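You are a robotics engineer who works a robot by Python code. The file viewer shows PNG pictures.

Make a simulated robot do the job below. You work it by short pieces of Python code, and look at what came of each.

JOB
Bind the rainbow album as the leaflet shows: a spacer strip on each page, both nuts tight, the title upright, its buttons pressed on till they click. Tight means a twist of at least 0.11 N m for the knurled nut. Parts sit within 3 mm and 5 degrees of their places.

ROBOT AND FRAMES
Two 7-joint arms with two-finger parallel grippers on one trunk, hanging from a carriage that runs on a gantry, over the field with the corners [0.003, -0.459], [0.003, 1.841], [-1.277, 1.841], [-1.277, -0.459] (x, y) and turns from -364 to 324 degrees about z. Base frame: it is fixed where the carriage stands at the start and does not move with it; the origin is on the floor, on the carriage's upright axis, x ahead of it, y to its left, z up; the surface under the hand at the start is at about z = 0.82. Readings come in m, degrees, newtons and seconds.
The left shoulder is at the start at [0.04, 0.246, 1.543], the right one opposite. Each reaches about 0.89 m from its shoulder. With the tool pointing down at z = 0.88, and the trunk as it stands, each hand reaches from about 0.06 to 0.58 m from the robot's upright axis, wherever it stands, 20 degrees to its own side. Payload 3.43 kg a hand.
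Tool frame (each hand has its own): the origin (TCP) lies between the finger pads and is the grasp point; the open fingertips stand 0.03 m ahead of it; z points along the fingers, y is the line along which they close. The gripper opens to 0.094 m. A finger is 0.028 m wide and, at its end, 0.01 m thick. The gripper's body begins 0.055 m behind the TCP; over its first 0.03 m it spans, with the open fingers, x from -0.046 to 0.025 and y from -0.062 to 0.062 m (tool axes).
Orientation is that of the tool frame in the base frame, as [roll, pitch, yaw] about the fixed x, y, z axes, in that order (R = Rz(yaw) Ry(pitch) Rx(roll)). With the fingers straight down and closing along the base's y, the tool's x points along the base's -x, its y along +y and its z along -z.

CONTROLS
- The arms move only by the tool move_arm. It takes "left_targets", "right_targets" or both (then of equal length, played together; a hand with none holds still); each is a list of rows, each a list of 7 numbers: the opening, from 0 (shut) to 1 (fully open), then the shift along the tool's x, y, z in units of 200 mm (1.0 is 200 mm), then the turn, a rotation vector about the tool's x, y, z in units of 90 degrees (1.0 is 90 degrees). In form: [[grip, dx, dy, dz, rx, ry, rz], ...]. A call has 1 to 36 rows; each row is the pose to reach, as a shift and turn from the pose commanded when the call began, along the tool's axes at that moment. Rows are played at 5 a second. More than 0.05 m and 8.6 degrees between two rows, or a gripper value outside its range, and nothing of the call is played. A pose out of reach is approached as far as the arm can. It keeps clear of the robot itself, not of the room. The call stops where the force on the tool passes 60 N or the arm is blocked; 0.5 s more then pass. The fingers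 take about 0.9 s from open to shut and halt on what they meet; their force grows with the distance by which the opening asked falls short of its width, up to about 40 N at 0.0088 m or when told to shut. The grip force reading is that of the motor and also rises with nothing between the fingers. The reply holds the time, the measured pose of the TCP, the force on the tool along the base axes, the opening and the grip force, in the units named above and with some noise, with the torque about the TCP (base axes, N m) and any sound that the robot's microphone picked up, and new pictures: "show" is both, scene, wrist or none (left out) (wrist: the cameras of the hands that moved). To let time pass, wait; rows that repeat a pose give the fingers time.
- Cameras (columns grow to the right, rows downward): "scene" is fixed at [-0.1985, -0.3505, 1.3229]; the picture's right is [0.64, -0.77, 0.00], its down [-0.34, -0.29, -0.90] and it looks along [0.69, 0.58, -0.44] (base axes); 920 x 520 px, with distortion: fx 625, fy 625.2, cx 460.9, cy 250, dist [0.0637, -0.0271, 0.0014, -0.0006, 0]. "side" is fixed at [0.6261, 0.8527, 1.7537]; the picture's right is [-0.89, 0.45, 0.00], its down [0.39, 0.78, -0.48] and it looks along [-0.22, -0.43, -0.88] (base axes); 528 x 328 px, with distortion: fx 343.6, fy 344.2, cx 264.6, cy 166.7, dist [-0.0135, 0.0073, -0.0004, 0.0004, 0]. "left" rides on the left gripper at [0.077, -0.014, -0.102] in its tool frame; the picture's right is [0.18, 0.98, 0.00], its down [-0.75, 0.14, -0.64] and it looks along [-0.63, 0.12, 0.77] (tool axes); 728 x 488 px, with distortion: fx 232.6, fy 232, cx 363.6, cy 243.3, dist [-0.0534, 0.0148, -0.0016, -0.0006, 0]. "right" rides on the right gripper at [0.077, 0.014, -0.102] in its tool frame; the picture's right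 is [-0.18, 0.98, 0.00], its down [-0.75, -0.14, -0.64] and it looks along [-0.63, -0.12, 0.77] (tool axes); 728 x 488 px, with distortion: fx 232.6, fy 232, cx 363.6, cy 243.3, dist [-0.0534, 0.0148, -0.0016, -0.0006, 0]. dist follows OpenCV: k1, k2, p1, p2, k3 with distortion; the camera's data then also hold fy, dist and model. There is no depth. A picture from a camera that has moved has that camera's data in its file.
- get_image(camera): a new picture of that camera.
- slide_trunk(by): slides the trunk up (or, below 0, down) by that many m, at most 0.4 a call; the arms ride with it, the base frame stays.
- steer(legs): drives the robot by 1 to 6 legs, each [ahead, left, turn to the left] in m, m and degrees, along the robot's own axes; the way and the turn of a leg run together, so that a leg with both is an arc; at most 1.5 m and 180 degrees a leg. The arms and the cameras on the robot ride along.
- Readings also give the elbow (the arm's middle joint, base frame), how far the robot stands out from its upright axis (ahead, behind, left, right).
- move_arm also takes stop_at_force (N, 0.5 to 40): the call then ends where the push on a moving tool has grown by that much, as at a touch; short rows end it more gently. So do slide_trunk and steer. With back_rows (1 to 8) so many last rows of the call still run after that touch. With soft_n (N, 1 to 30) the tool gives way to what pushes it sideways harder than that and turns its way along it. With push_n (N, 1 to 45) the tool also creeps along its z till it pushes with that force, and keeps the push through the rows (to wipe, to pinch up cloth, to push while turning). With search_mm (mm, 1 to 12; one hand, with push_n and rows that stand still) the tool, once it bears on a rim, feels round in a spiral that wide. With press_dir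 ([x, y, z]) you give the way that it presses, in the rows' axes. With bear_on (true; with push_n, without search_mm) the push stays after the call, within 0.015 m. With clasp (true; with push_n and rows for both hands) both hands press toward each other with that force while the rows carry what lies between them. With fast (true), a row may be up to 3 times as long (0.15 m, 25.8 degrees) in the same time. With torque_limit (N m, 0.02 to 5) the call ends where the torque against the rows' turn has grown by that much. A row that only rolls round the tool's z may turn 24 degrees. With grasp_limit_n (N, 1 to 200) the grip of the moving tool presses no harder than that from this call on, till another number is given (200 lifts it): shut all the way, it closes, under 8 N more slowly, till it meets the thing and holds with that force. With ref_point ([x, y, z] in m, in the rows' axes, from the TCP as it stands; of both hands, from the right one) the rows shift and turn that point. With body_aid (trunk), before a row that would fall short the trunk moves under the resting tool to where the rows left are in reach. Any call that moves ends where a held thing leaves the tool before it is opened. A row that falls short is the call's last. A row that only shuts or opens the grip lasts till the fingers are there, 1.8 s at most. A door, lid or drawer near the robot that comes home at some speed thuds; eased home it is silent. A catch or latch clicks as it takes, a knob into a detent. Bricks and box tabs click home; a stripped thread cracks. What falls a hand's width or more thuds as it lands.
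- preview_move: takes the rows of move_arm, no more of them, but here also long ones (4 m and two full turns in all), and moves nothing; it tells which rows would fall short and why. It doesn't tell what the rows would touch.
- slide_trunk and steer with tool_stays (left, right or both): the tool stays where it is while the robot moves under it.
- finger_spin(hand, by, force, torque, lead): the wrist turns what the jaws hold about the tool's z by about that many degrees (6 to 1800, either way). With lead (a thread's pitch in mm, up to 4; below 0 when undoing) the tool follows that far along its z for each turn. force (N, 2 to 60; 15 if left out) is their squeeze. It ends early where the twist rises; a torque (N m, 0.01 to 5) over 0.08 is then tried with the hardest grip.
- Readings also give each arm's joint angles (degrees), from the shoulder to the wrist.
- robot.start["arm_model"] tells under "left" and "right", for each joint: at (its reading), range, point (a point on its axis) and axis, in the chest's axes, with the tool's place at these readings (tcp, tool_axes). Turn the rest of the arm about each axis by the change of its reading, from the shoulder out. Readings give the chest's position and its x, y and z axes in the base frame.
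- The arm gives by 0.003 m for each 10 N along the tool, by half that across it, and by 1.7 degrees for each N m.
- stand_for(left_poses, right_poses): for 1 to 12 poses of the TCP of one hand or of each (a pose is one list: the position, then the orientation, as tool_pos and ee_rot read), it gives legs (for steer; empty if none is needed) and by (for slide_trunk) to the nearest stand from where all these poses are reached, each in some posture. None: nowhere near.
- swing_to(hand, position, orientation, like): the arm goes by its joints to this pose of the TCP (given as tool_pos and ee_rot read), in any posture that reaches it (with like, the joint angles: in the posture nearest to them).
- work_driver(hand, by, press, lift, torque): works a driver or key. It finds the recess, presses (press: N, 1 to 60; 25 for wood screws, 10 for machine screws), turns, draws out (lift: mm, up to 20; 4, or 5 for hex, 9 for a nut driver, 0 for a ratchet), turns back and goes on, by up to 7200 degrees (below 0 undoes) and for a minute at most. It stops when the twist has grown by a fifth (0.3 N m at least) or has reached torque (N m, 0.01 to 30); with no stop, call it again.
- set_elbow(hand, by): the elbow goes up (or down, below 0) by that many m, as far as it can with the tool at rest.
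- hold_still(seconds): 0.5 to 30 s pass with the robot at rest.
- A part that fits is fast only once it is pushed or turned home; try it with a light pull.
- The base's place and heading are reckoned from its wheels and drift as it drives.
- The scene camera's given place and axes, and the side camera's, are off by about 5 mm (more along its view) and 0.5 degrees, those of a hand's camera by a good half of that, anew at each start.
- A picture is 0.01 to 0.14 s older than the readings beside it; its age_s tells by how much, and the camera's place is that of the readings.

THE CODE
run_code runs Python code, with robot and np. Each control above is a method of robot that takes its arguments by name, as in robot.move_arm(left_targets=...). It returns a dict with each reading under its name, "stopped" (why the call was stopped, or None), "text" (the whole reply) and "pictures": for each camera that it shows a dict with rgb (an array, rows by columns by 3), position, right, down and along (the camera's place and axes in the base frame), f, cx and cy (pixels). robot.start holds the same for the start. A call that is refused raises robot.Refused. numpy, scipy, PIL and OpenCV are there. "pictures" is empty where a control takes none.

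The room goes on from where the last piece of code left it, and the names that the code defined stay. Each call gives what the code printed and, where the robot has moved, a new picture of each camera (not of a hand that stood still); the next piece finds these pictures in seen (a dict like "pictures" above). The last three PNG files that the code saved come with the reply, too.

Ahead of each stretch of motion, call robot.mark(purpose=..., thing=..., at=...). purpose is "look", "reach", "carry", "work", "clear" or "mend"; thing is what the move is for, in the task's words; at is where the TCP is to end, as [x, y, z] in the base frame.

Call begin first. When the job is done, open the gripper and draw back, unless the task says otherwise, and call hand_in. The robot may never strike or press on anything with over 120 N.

Request:
begin()

```text
The code runs in /workdir/runs/start0.
time_s: 0.0
left_tool_pos: [0.3374, 0.4544, 1.0743]
left_ee_rot: [179.9, -0.1, -179.9]
left_ft_force: [0.1, -0.6, -1.2]
left_moment: [0.01, -0.01, 0.01]
left_opening: 0.0938
left_grasp_force: 0.0
left_joint angles: [-3.3, -2.8, 35.3, 109.2, -1.2, -104.9, -34.3]
left_elbow: [0.0446, 0.2474, 1.2028]
right_tool_pos: [0.3898, 0.0332, 1.073]
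right_ee_rot: [-180.0, 0.0, -180.0]
right_ft_force: [-0.4, 0.8, -1.1]
right_moment: [0.0, 0.0, 0.01]
right_opening: 0.094
right_grasp_force: 0.1
right_joint angles: [8.0, -5.8, -38.9, 92.8, 2.3, -102.7, 37.0]
right_elbow: [0.1125, -0.1907, 1.2146]
trunk travel left (down, up): [-0.696, 0.085]
robot x, y, heading: [-0.0004, 0.0009, 0.1]
stands out: [0.445, 0.094, 0.516, 0.309]
chest position: [0.0007, 0.0001, 1.5423]
chest axes: [[1.0, 0.0, 0.0], [0.0, 1.0, 0.0], [0.0, 0.0, 1.0]]
at 0 s; pictures: scene, right, left, side
```

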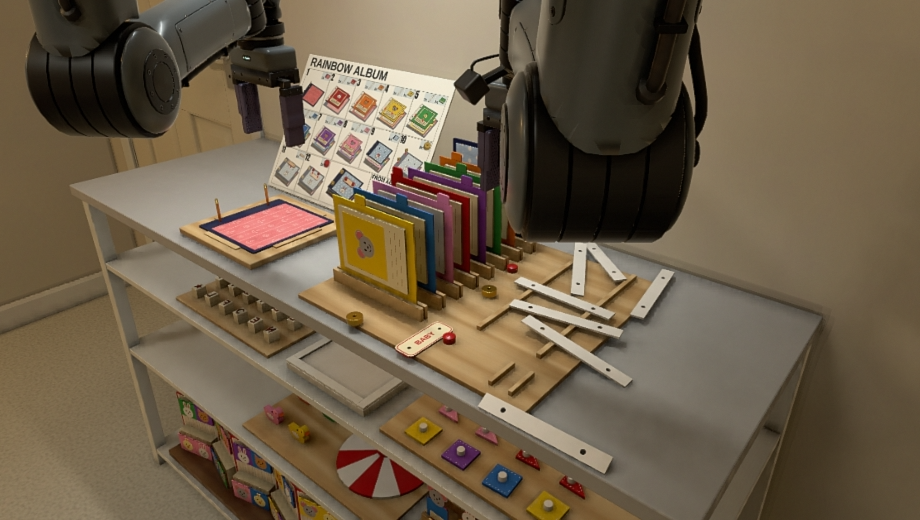

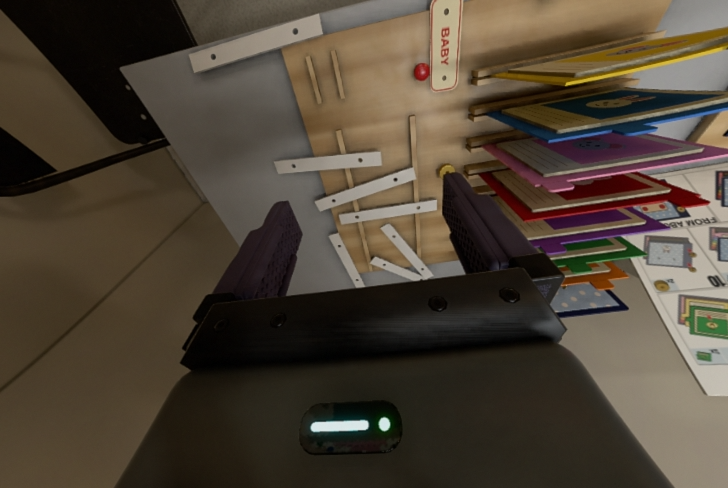

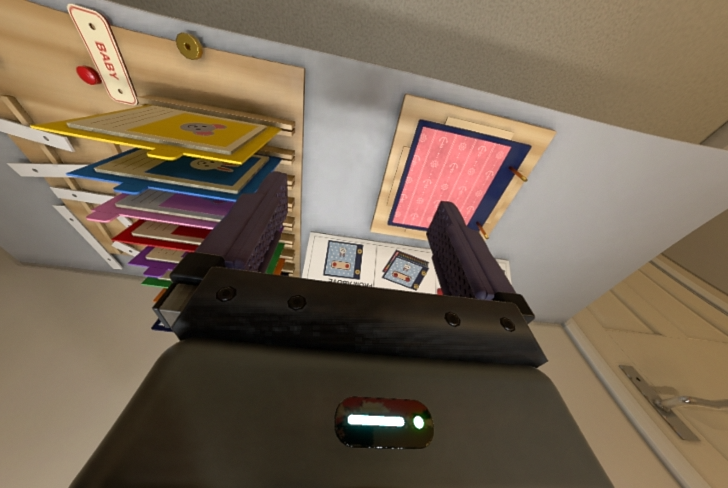

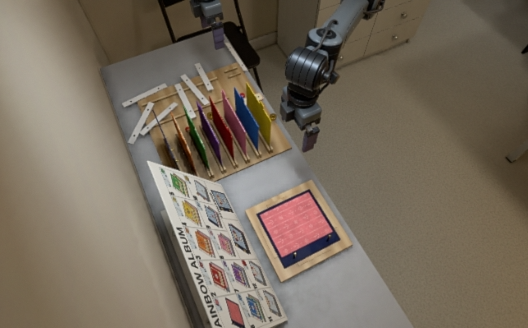

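```python
from PIL import Image
import cv2, os, json
print(os.getcwd(), os.listdir('.'))
st=robot.start
print(st.keys())
for k,v in st['pictures'].items():
    print(k,{a:(b if a!='rgb' else b.shape) for a,b in v.items()})
print(st['arm_model'])
def crop(im,box,s,name):
    x0,y0,x1,y1=box
    c=cv2.resize(im[y0:y1,x0:x1],None,fx=s,fy=s,interpolation=cv2.INTER_CUBIC)
    Image.fromarray(c).save(name)
P=st['pictures']
crop(P['scene']['rgb'],(260,40,480,220),6,'a.png')
crop(P['scene']['rgb'],(290,130,690,480),3,'b.png')
crop(P['side']['rgb'],(110,40,370,328),4,'c.png')
```

```text
/workdir/runs/start0 ['now.json', '.link', '.new', '.mark', '.shown', 'printed.txt', 'pics']
dict_keys(['stopped', 'text', 'time_s', 'left_tool_pos', 'left_ee_rot', 'left_ft_force', 'left_moment', 'left_opening', 'left_grasp_force', 'left_joint angles', 'left_elbow', 'right_tool_pos', 'right_ee_rot', 'right_ft_force', 'right_moment', 'right_opening', 'right_grasp_force', 'right_joint angles', 'right_elbow', 'trunk travel left (down, up)', 'robot x, y, heading', 'stands out', 'chest position', 'chest axes', 'pictures', 'arm_model'])
scene {'position': array([-0.1985, -0.3505,  1.3229]), 'right': array([ 0.6425, -0.7663,  0.    ]), 'down': array([-0.341 , -0.2859, -0.8956]), 'along': array([ 0.6863,  0.5754, -0.4449]), 'f': 625.0, 'cx': 460.9, 'cy': 250.0, 'fy': 625.2, 'dist': array([ 0.0637, -0.0271,  0.0014, -0.0006,  0.    ]), 'model': 'radial', 'age_s': 0.053, 'rgb': (520, 920, 3)}
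right {'position': array([0.3129, 0.0471, 1.1742]), 'right': array([0.1837, 0.983 , 0.    ]), 'down': array([ 0.7541, -0.141 ,  0.6415]), 'along': array([ 0.6305, -0.1178, -0.7671]), 'f': 232.6, 'cx': 363.6, 'cy': 243.3, 'fy': 232.0, 'dist': array([-0.0534,  0.0148, -0.0016, -0.0006,  0.    ]), 'model': 'radial', 'age_s': 0.021, 'rgb': (488, 728, 3)}
left {'position': array([0.2609, 0.4388, 1.1764]), 'right': array([-1.834e-01,  9.830e-01,  5.000e-04]), 'down': array([0.7534, 0.1401, 0.6426]), 'along': array([ 0.6316,  0.1182, -0.7663]), 'f': 232.6, 'cx': 363.6, 'cy': 243.3, 'fy': 232.0, 'dist': array([-0.0534,  0.0148, -0.0016, -0.0006,  0.    ]), 'model': 'radial', 'age_s': 0.035, 'rgb': (488, 728, 3)}
side {'position': array([0.6261, 0.8527, 1.7537]), 'right': array([-0.8938,  0.4485,  0.    ]), 'down': array([ 0.3933,  0.7838, -0.4806]), 'along': array([-0.2155, -0.4295, -0.877 ]), 'f': 343.6, 'cx': 264.6, 'cy': 166.7, 'fy': 344.2, 'dist': array([-0.0135,  0.0073, -0.0004,  0.0004,  0.    ]), 'model': 'radial', 'age_s': 0.092, 'rgb': (328, 528, 3)}
{'left': {'at': [-3.34, -2.75, 35.32, 109.25, -1.2, -104.92, -34.25], 'range': [[-66.0, 170.0], [-23.0, 147.0], [-147.0, 147.0], [2.0, 144.0], [-84.0, 84.0], [-115.0, 115.0], [-172.0, 172.0]], 'point': [[0.04, 0.1732, 0.0], [0.04, 0.2462, 0.0], [0.0341, 0.2413, -0.1013], [0.0457, 0.248, -0.3402], [0.275, 0.4113, -0.2975], [0.3374, 0.4538, -0.2774], [0.3374, 0.4538, -0.3324]], 'axis': [[0.0, -1.0, 0.0], [0.9983, 0.0, -0.0583], [0.0583, 0.0481, 0.9971], [0.5794, -0.815, 0.0054], [-0.2129, -0.145, 0.9662], [0.5628, -0.8266, 0.0], [-0.0001, 0.0, 1.0]], 'slides': [False, False, False, False, False, False, False], 'tcp': [0.3374, 0.4538, -0.4674], 'tool_axes': [[-1.0, 0.0, -0.0001], [0.0, 1.0, 0.0], [0.0001, 0.0, -1.0]]}, 'right':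 {'at': [7.99, -5.84, -38.88, 92.77, 2.33, -102.65, 36.97], 'range': [[-66.0, 170.0], [-23.0, 147.0], [-147.0, 147.0], [2.0, 144.0], [-84.0, 84.0], [-115.0, 115.0], [-172.0, 172.0]], 'point': [[0.04, -0.1732, 0.0], [0.04, -0.2462, 0.0], [0.0541, -0.2358, -0.1001], [0.1107, -0.1922, -0.3284], [0.3297, -0.0129, -0.297], [0.3906, 0.0329, -0.2798], [0.3906, 0.0329, -0.3348]], 'axis': [[0.0, -1.0, 0.0], [-0.9903, 0.0, -0.139], [0.1383, 0.1017, -0.9852], [0.6326, -0.7744, 0.0089], [0.175, 0.1318, -0.9757], [0.6014, -0.7989, 0.0], [0.0, 0.0, -1.0]], 'slides': [False, False, False, False, False, False, False], 'tcp': [0.3906, 0.0329, -0.4698], 'tool_axes': [[-1.0, -0.0001, 0.0], [-0.0001, 1.0, 0.0], [0.0, 0.0, -1.0]]}}
at 0 s; pictures: a.png, b.png, c.png
```

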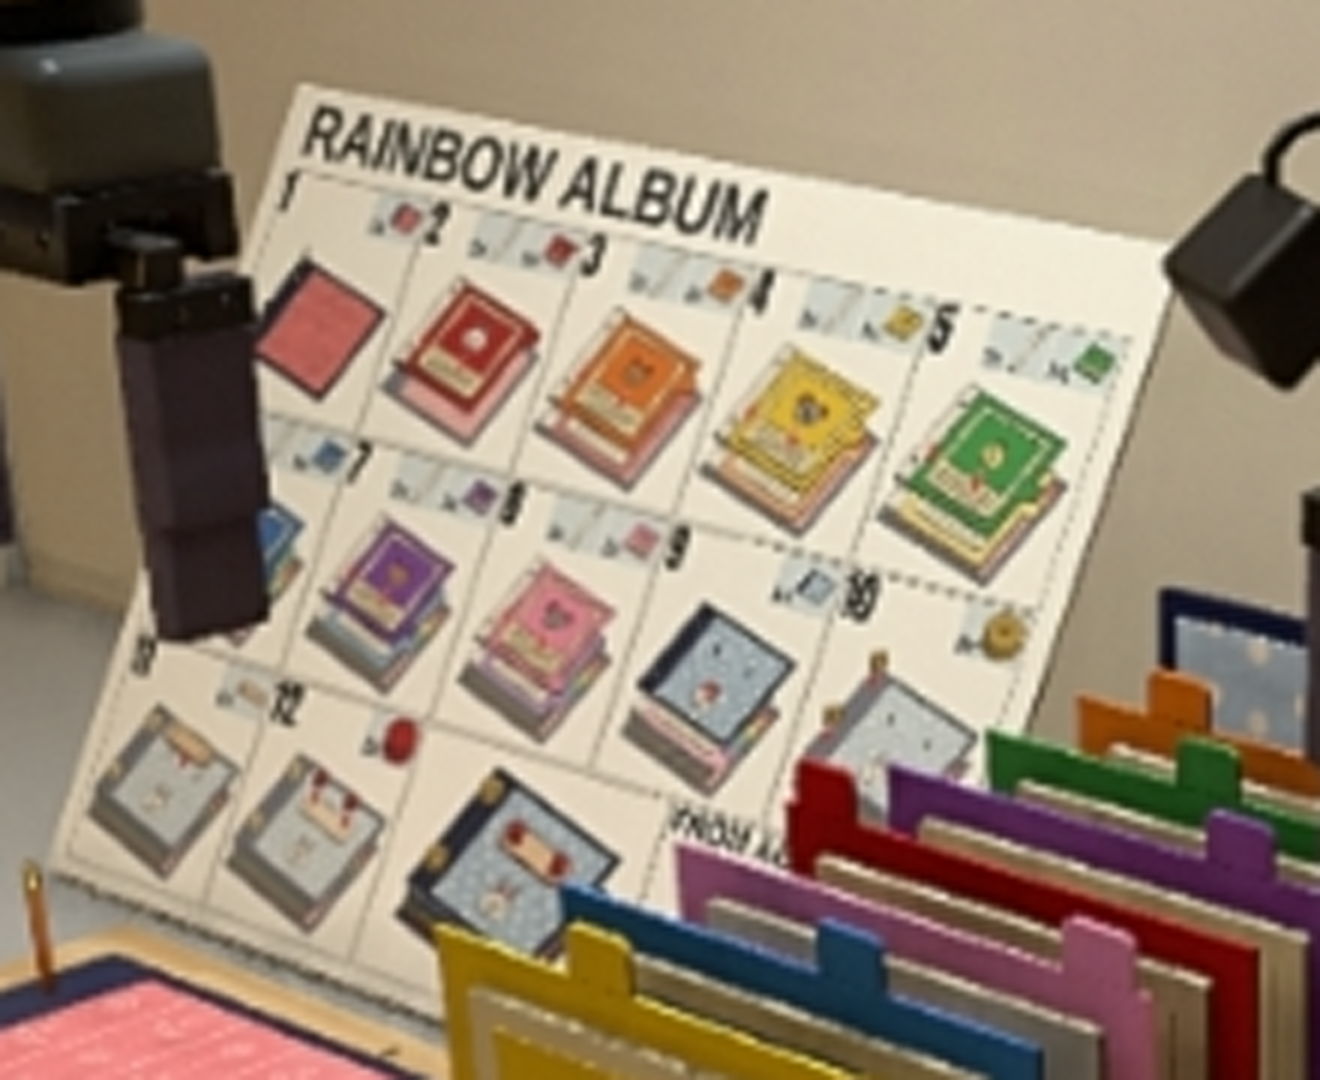

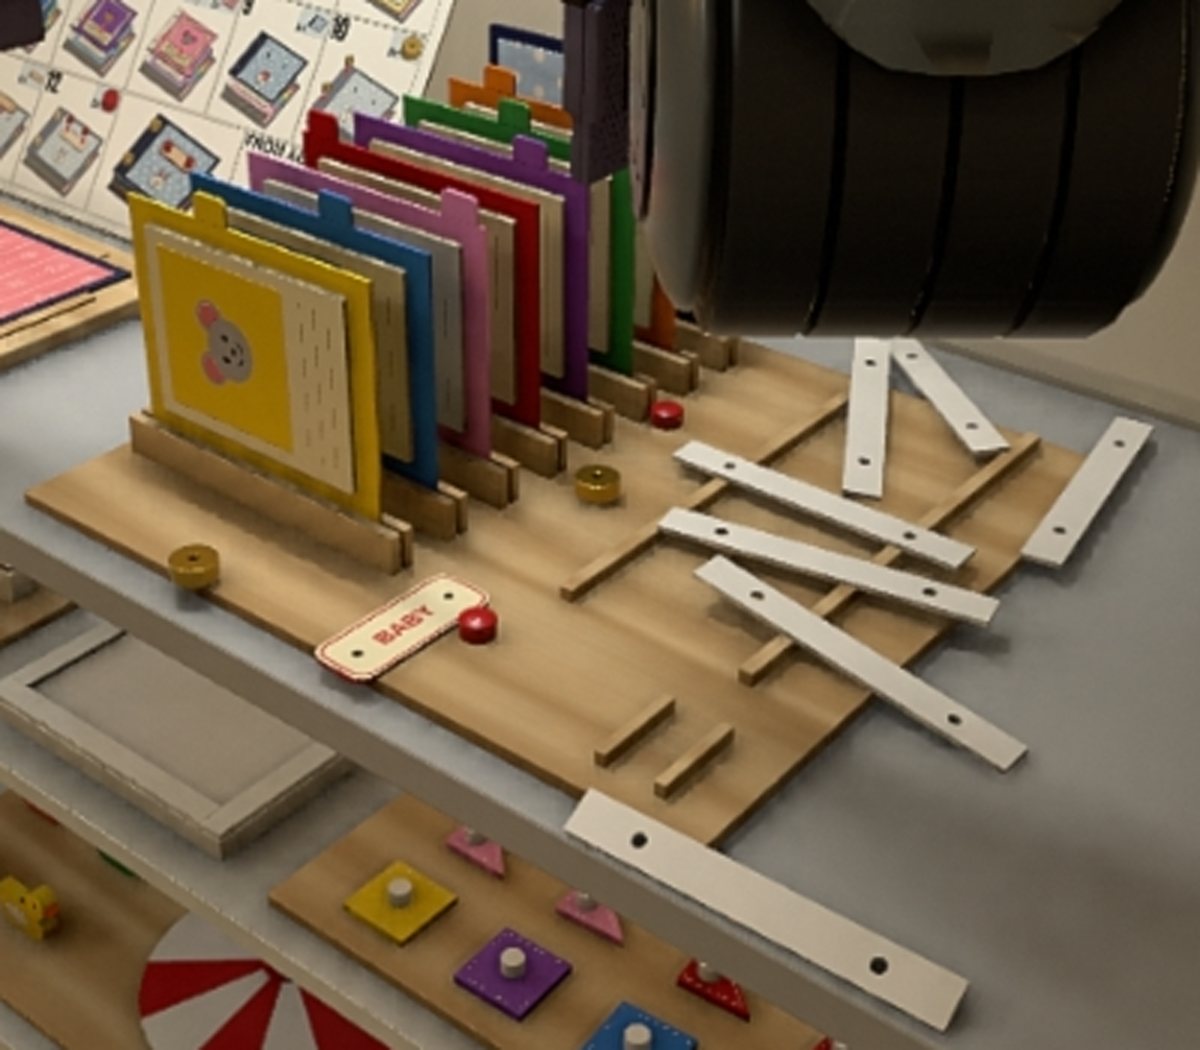

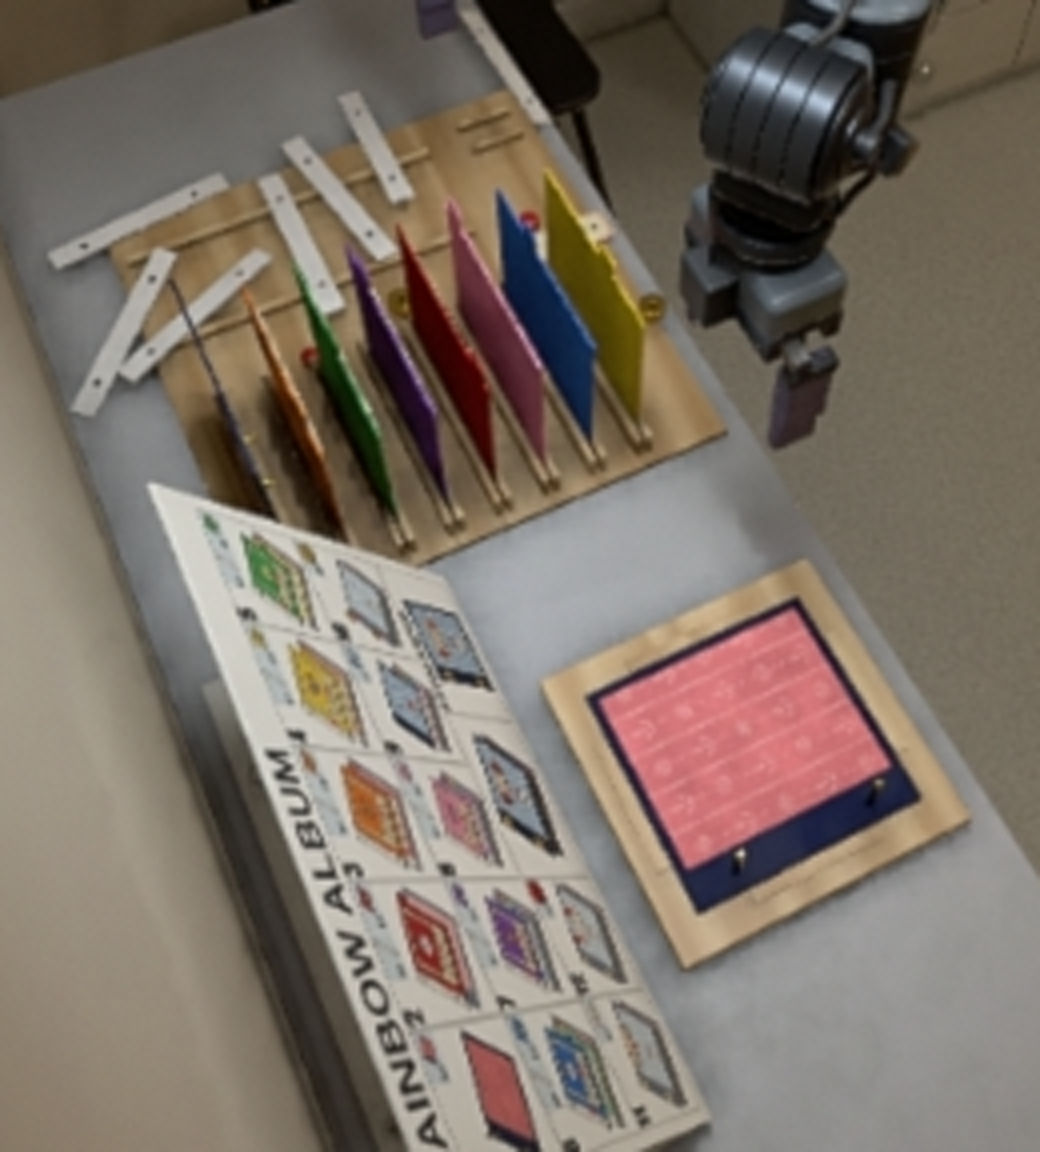

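```python
lib = r'''
import numpy as np, cv2
from PIL import Image
from scipy.spatial.transform import Rotation as Rot
from scipy.optimize import least_squares
def camR(c): return np.array([c['right'],c['down'],c['along']],float)
def camK(c): return np.array([[c['f'],0,c['cx']],[0,c.get('fy',c['f']),c['cy']],[0,0,1.]])
def proj(c,X):
    X=np.atleast_2d(np.array(X,float)); Xc=(X-c['position'])@camR(c).T
    x=Xc[:,0]/Xc[:,2]; y=Xc[:,1]/Xc[:,2]; k1,k2,p1,p2,k3=c['dist']
    r2=x*x+y*y; d=1+k1*r2+k2*r2*r2+k3*r2**3
    xd=x*d+2*p1*x*y+p2*(r2+2*x*x); yd=y*d+p1*(r2+2*y*y)+2*p2*x*y
    return np.stack([c['f']*xd+c['cx'],c.get('fy',c['f'])*yd+c['cy']],1)
def ray(c,uv):
    uv=np.atleast_2d(np.array(uv,float))
    n=cv2.undistortPointsIter(uv.reshape(-1,1,2),camK(c),np.array(c['dist'],float),None,None,(3,100,1e-10)).reshape(-1,2)
    d=np.c_[n,np.ones(len(n))]@camR(c)
    return d/np.linalg.norm(d,axis=1,keepdims=True)
def onplane(c,uv,p0,n):
    d=ray(c,uv); n=np.array(n,float); t=((np.array(p0)-c['position'])@n)/(d@n)
    return c['position']+d*t[:,None]
def onz(c,uv,z): return onplane(c,uv,[0,0,z],[0,0,1])
def tri(obs):
    A=np.zeros((3,3));b=np.zeros(3)
    for c,uv in obs:
        d=ray(c,uv)[0]; M=np.eye(3)-np.outer(d,d); A+=M; b+=M@c['position']
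    X=np.linalg.solve(A,b)
    return X,[np.round(proj(c,X)[0]-uv,1).tolist() for c,uv in obs]
def crop(im,box,s,name=None,grid=0,pts=None,gain=1.0):
    x0,y0,x1,y1=[int(v) for v in box]; x0=max(x0,0); y0=max(y0,0)
    c=cv2.resize(np.clip(im[y0:y1,x0:x1].astype(np.float32)*gain,0,255),None,fx=s,fy=s,interpolation=cv2.INTER_CUBIC)
    c=np.ascontiguousarray(np.clip(c,0,255).astype(np.uint8))
    if grid:
        for u in range((x0//grid+1)*grid,x1,grid):
            p=int(round((u-x0+.5)*s-.5)); cv2.line(c,(p,0),(p,8),(0,255,255),1); cv2.putText(c,str(u),(p-12,20),0,.4,(0,255,255),1)
            for v in range((y0//grid+1)*grid,y1,grid):
                q=int(round((v-y0+.5)*s-.5)); cv2.circle(c,(p,q),1,(0,255,255),-1)
        for v in range((y0//grid+1)*grid,y1,grid):
            q=int(round((v-y0+.5)*s-.5)); cv2.line(c,(0,q),(8,q),(0,255,255),1); cv2.putText(c,str(v),(10,q+4),0,.4,(0,255,255),1)
    if pts is not None:
        for u,v in pts:
            cv2.drawMarker(c,(int(round((u-x0+.5)*s-.5)),int(round((v-y0+.5)*s-.5))),(0,255,0),cv2.MARKER_CROSS,9,1)
    if name: Image.fromarray(c).save(name)
    return c
def rect(c,p0,eu,ev,w,h,res,name=None,gain=1.0):
    """picture of the plane: p0 top-left, eu to the right, ev down"""
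    W,H=int(round(w/res)),int(round(h/res))
    u,v=np.meshgrid(np.arange(W)*res,np.arange(H)*res)
    X=np.array(p0)+u.reshape(-1,1)*np.array(eu)+v.reshape(-1,1)*np.array(ev)
    uv=proj(c,X).astype(np.float32).reshape(H,W,2)
    o=cv2.remap(c['rgb'].astype(np.float32)*gain,uv[...,0],uv[...,1],cv2.INTER_CUBIC)
    o=np.ascontiguousarray(np.clip(o,0,255).astype(np.uint8))
    if name: Image.fromarray(o).save(name)
    return o
def top(c,x0,x1,y0,y1,z,res=0.0005,name=None,grid=0.02,gain=1.0,pts=None):
    """top view: up is +x, left is +y"""
    o=rect(c,[x1,y1,z],[0,-1,0],[-1,0,0],y1-y0,x1-x0,res,gain=gain)
    if grid:
        for y in np.arange(np.ceil(y0/grid),y1/grid)*grid:
            p=int(round((y1-y)/res)); cv2.putText(o,'%d'%round(y*1000),(p-10,12),0,.38,(0,255,255),1)
            for x in np.arange(np.ceil(x0/grid),x1/grid)*grid:
                cv2.circle(o,(p,int(round((x1-x)/res))),1,(0,255,255),-1)
        for x in np.arange(np.ceil(x0/grid),x1/grid)*grid:
            cv2.putText(o,'%d'%round(x*1000),(0,int(round((x1-x)/res))+4),0,.38,(0,255,255),1)
    if pts is not None:
        for p in pts: cv2.drawMarker(o,(int(round((y1-p[1])/res)),int(round((x1-p[0])/res))),(0,255,0),cv2.MARKER_CROSS,9,1)
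    if name: Image.fromarray(o).save(name)
    return o
def RR(e): return Rot.from_euler('xyz',e,degrees=True).as_matrix()
def EE(R): return Rot.from_matrix(R).as_euler('xyz',degrees=True)
def RV(v): return Rot.from_rotvec(np.radians(np.array(v,float))).as_matrix()
def save(a,name): Image.fromarray(np.ascontiguousarray(a)).save(name)
'''
open('lib.py','w').write(lib); exec(lib)
np.set_printoptions(precision=4,suppress=True,linewidth=160)
def avg(cam,n=6):
    rs=[robot.get_image(camera=cam) for i in range(n)]
    ps=[r['pictures'][cam] for r in rs]
    c=dict(ps[-1]); c['rgb']=np.mean([p['rgb'].astype(np.float32) for p in ps],0)
    for k in ['position','right','down','along']: c[k]=np.mean([p[k] for p in ps],0)
    return c
r=robot.get_image(camera='scene'); print(r.keys(), r['text'])
S0={k:avg(k,5) for k in ['scene','side','left','right']}
crop(S0['left']['rgb'],(0,0,364,340),4,'a.png',grid=20)
crop(S0['left']['rgb'],(290,80,570,310),5,'b.png',grid=20)
crop(S0['right']['rgb'],(170,0,500,300),4,'c.png',grid=20)
```

```text
dict_keys(['stopped', 'text', 'taken', 'pictures']) taken
at 0 s; pictures: a.png, b.png, c.png
```

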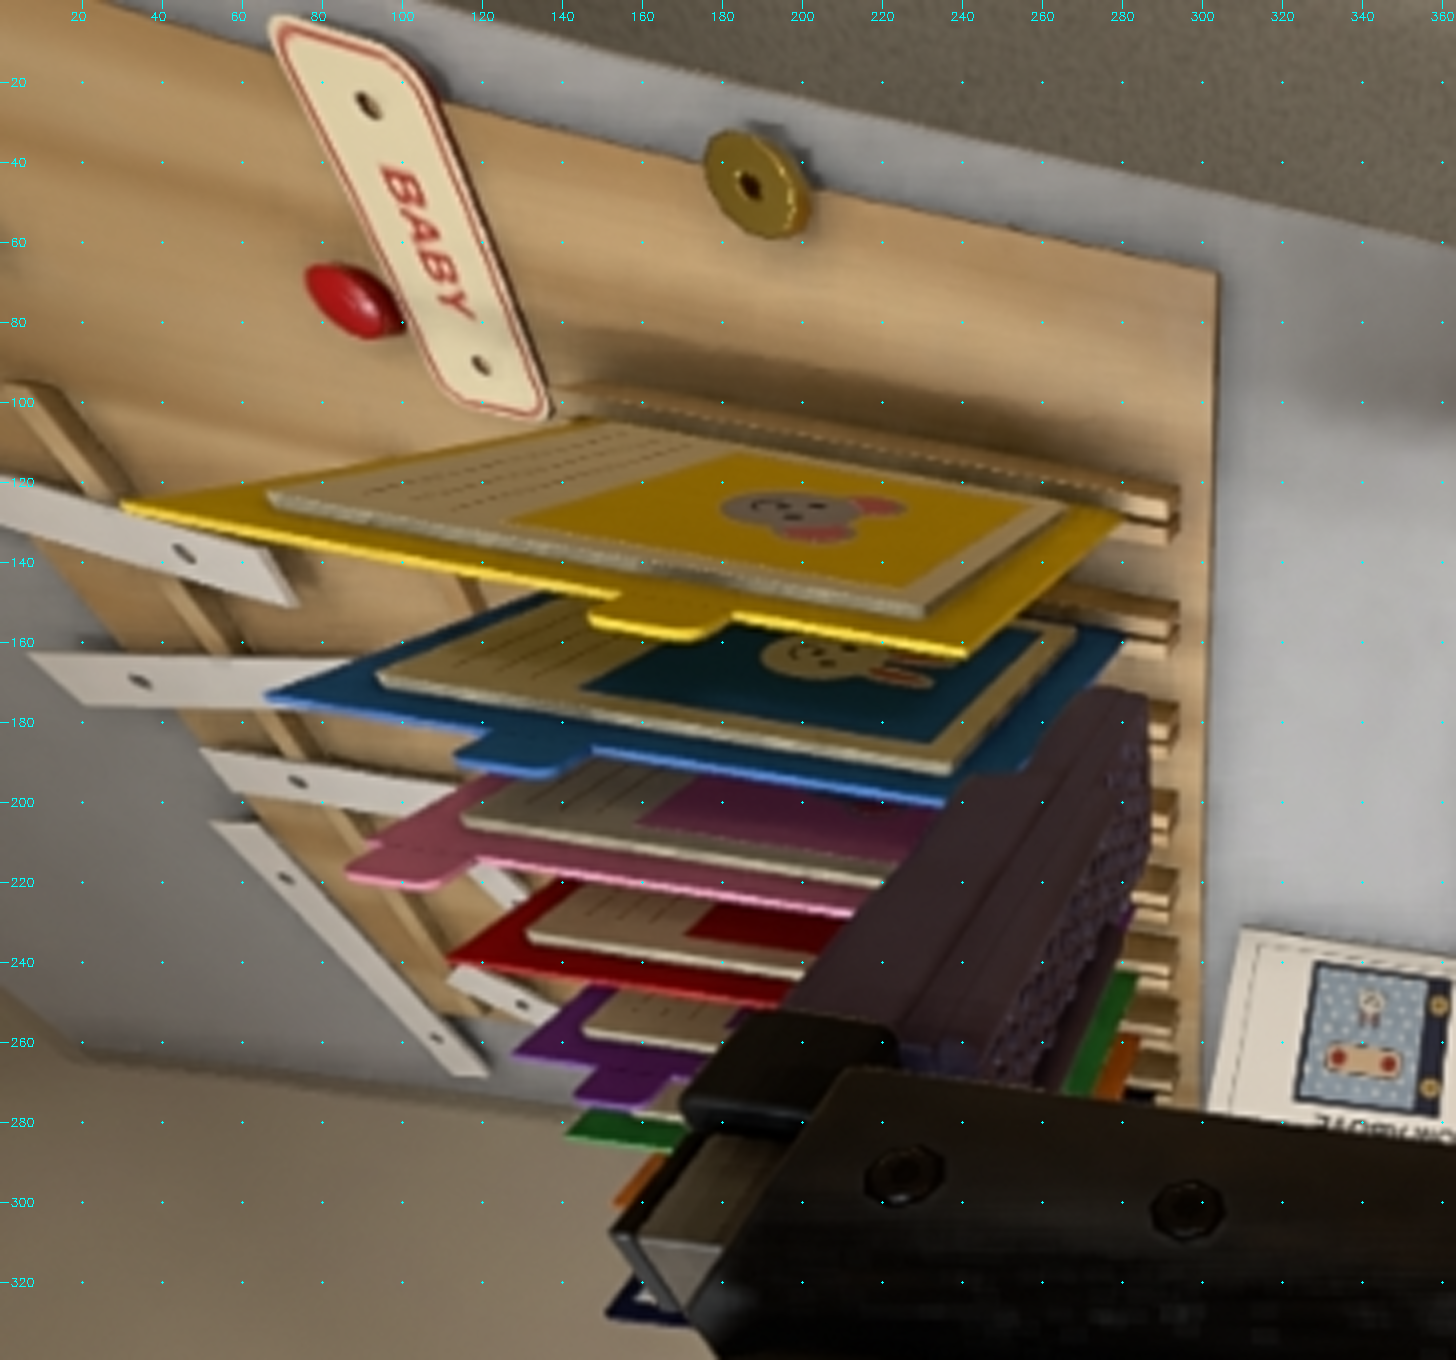

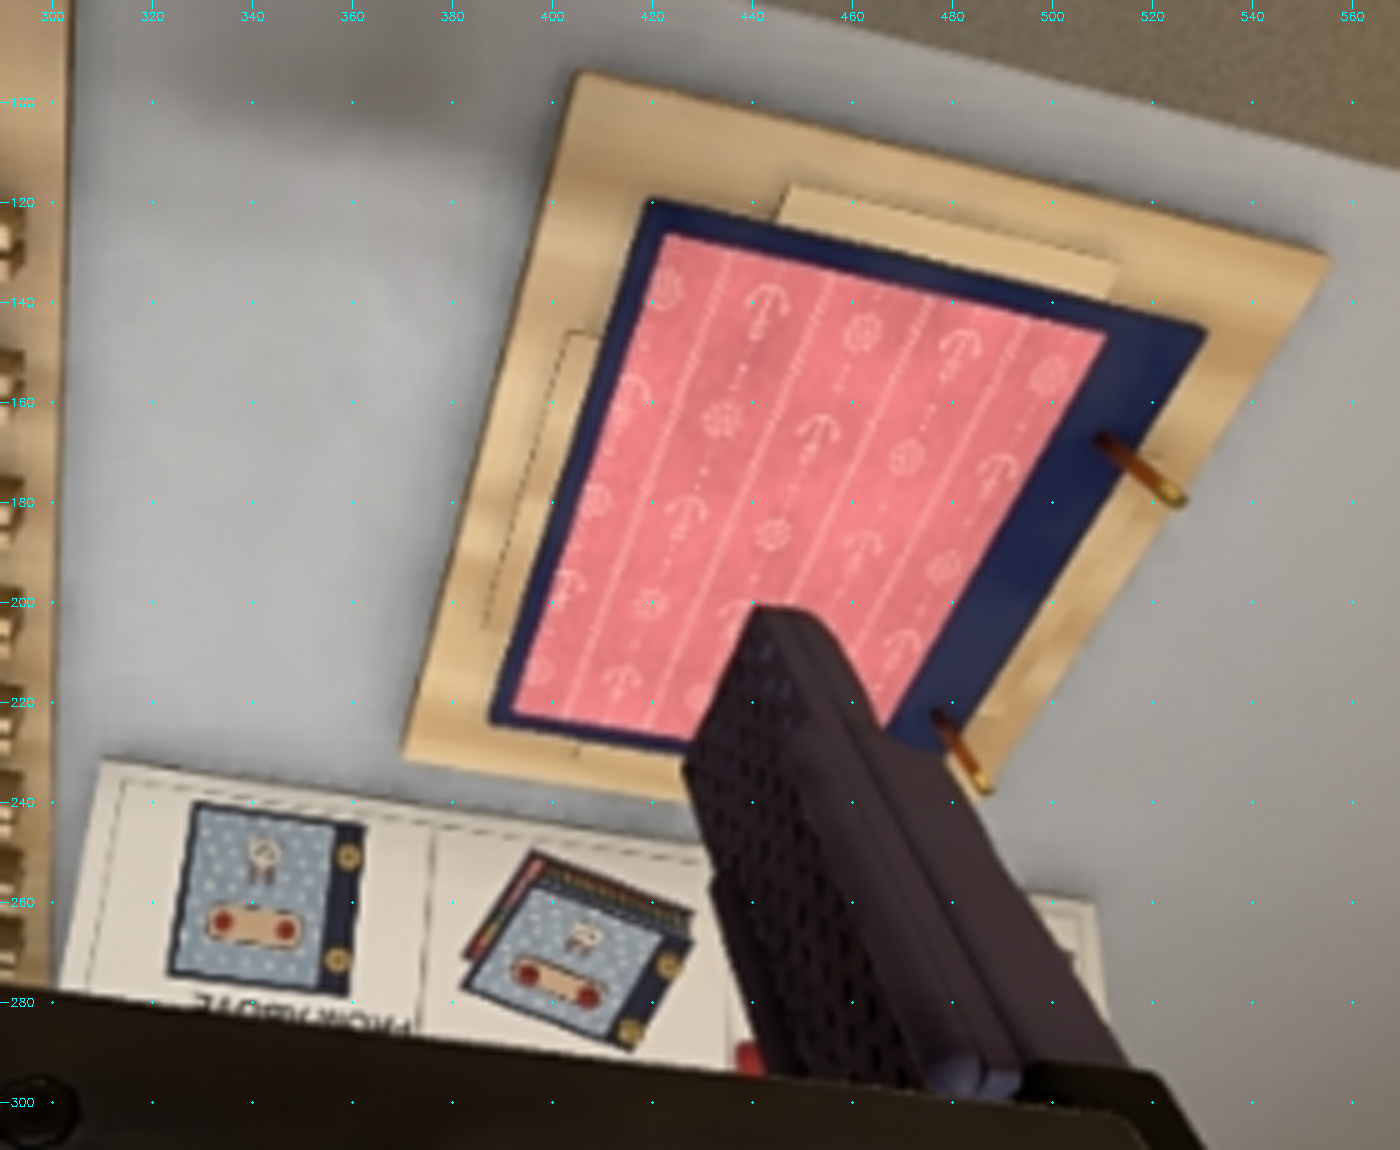

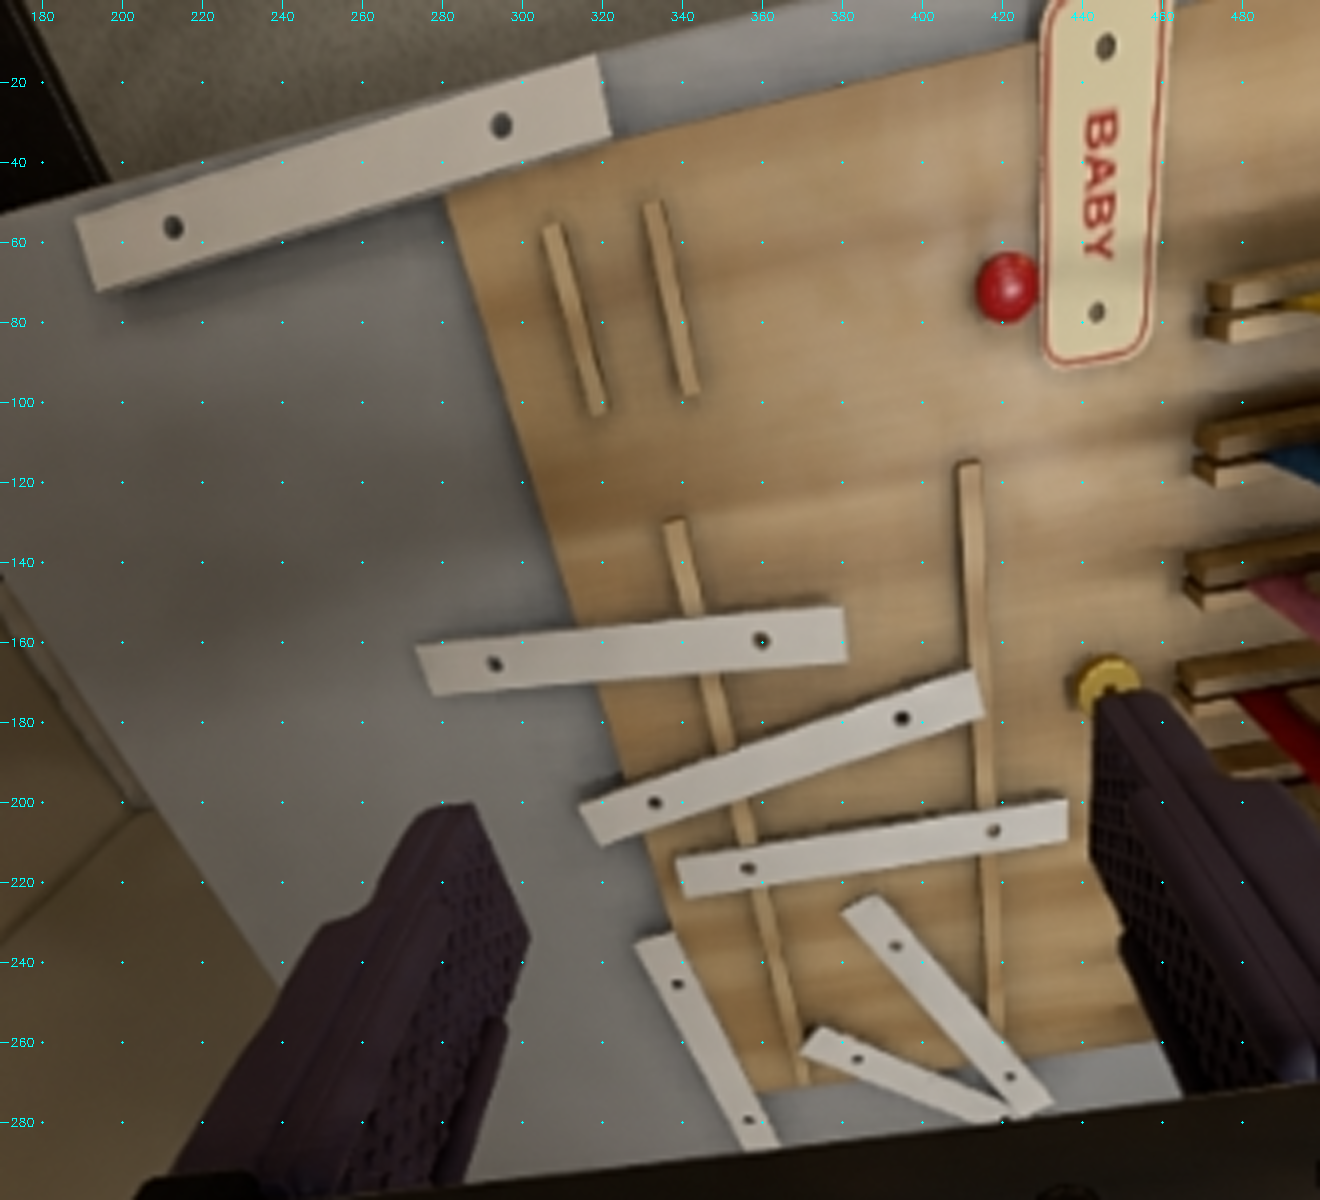

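```python
crop(S0['scene']['rgb'],(170,170,350,280),8,'a.png',grid=10)
crop(S0['scene']['rgb'],(470,230,690,480),6,'b.png',grid=10)
crop(S0['scene']['rgb'],(290,130,540,370),6,'c.png',grid=10)
```

```text
at 0 s; pictures: a.png, b.png, c.png
```

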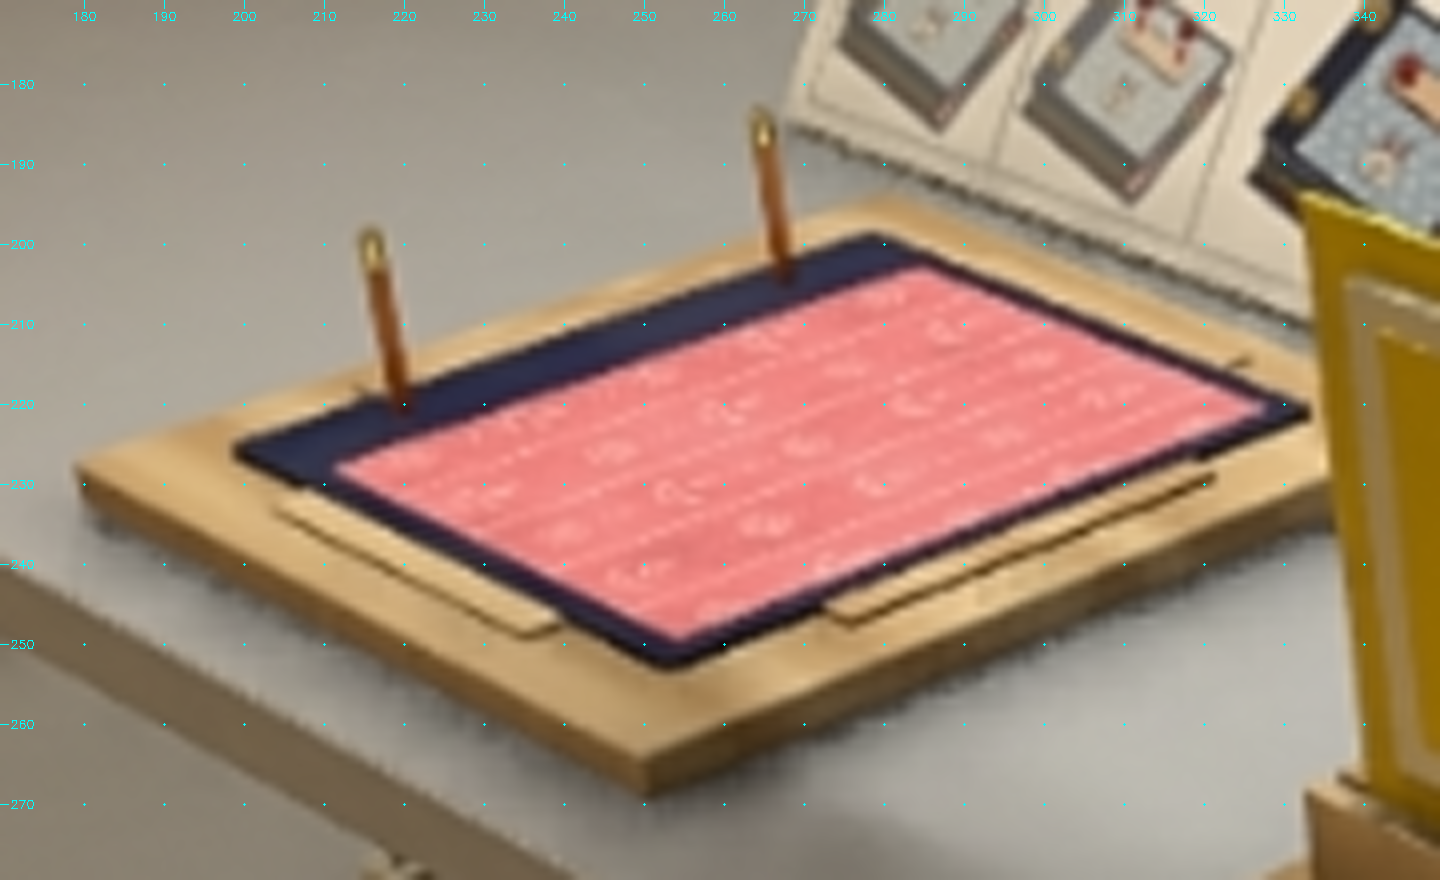

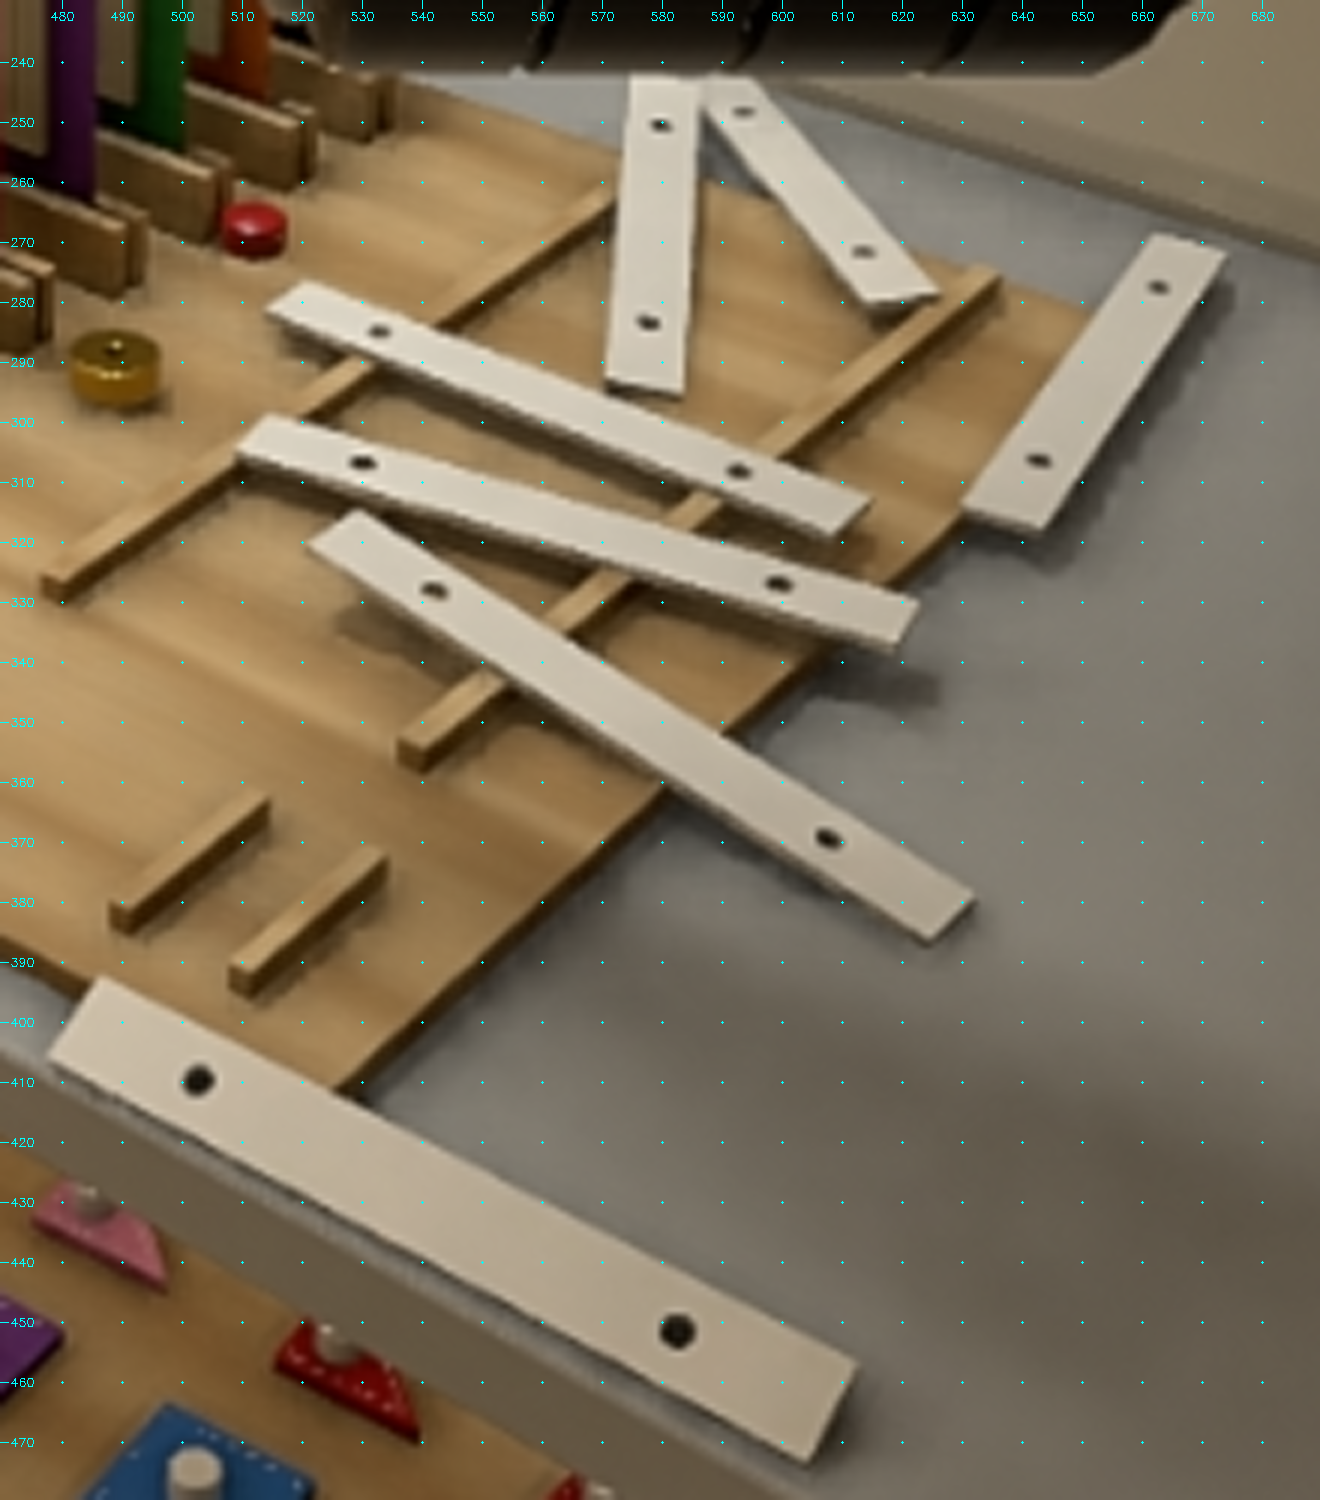

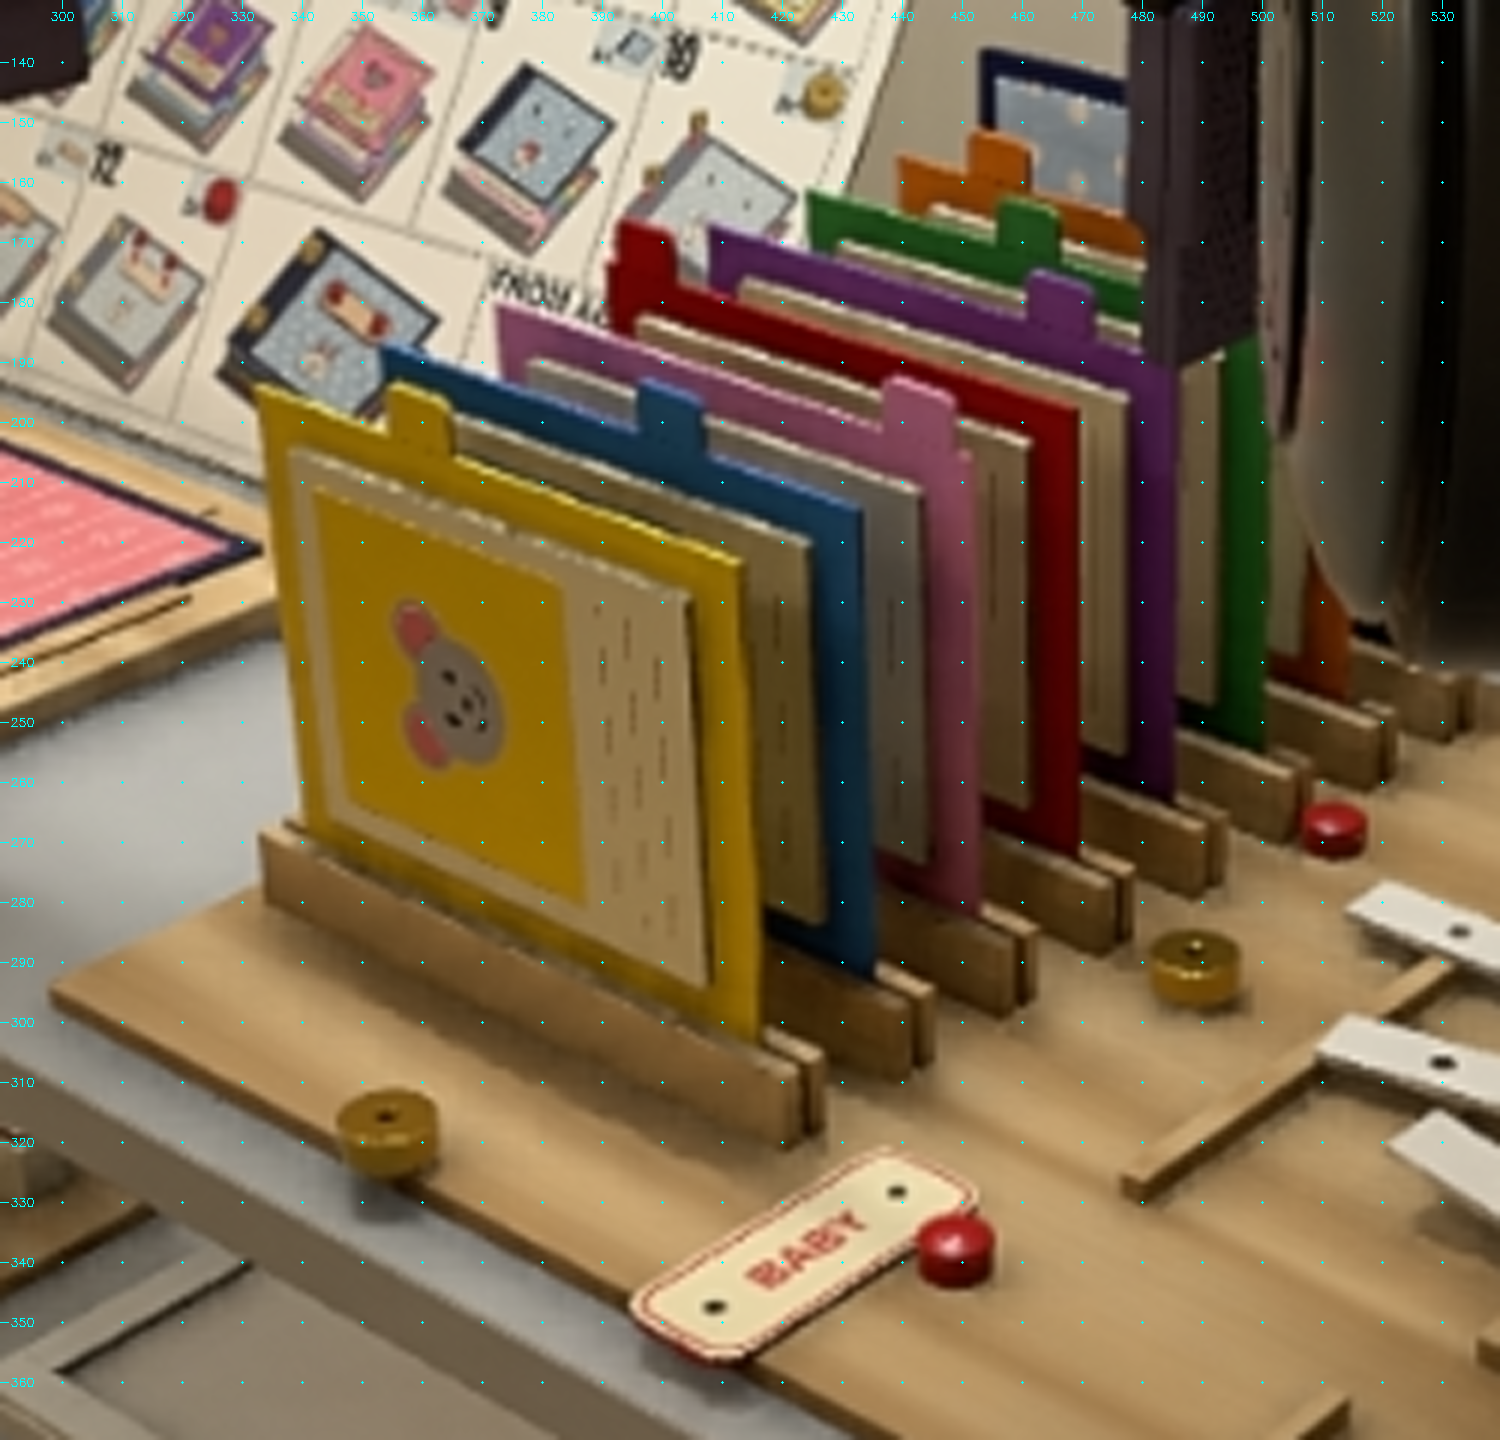

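```python
crop(S0['side']['rgb'],(115,35,300,190),8,'a.png',grid=10)
crop(S0['side']['rgb'],(235,170,365,290),9,'b.png',grid=10)
crop(S0['right']['rgb'],(440,0,728,330),4,'c.png',grid=20)
```

```text
at 0 s; pictures: a.png, b.png, c.png
```

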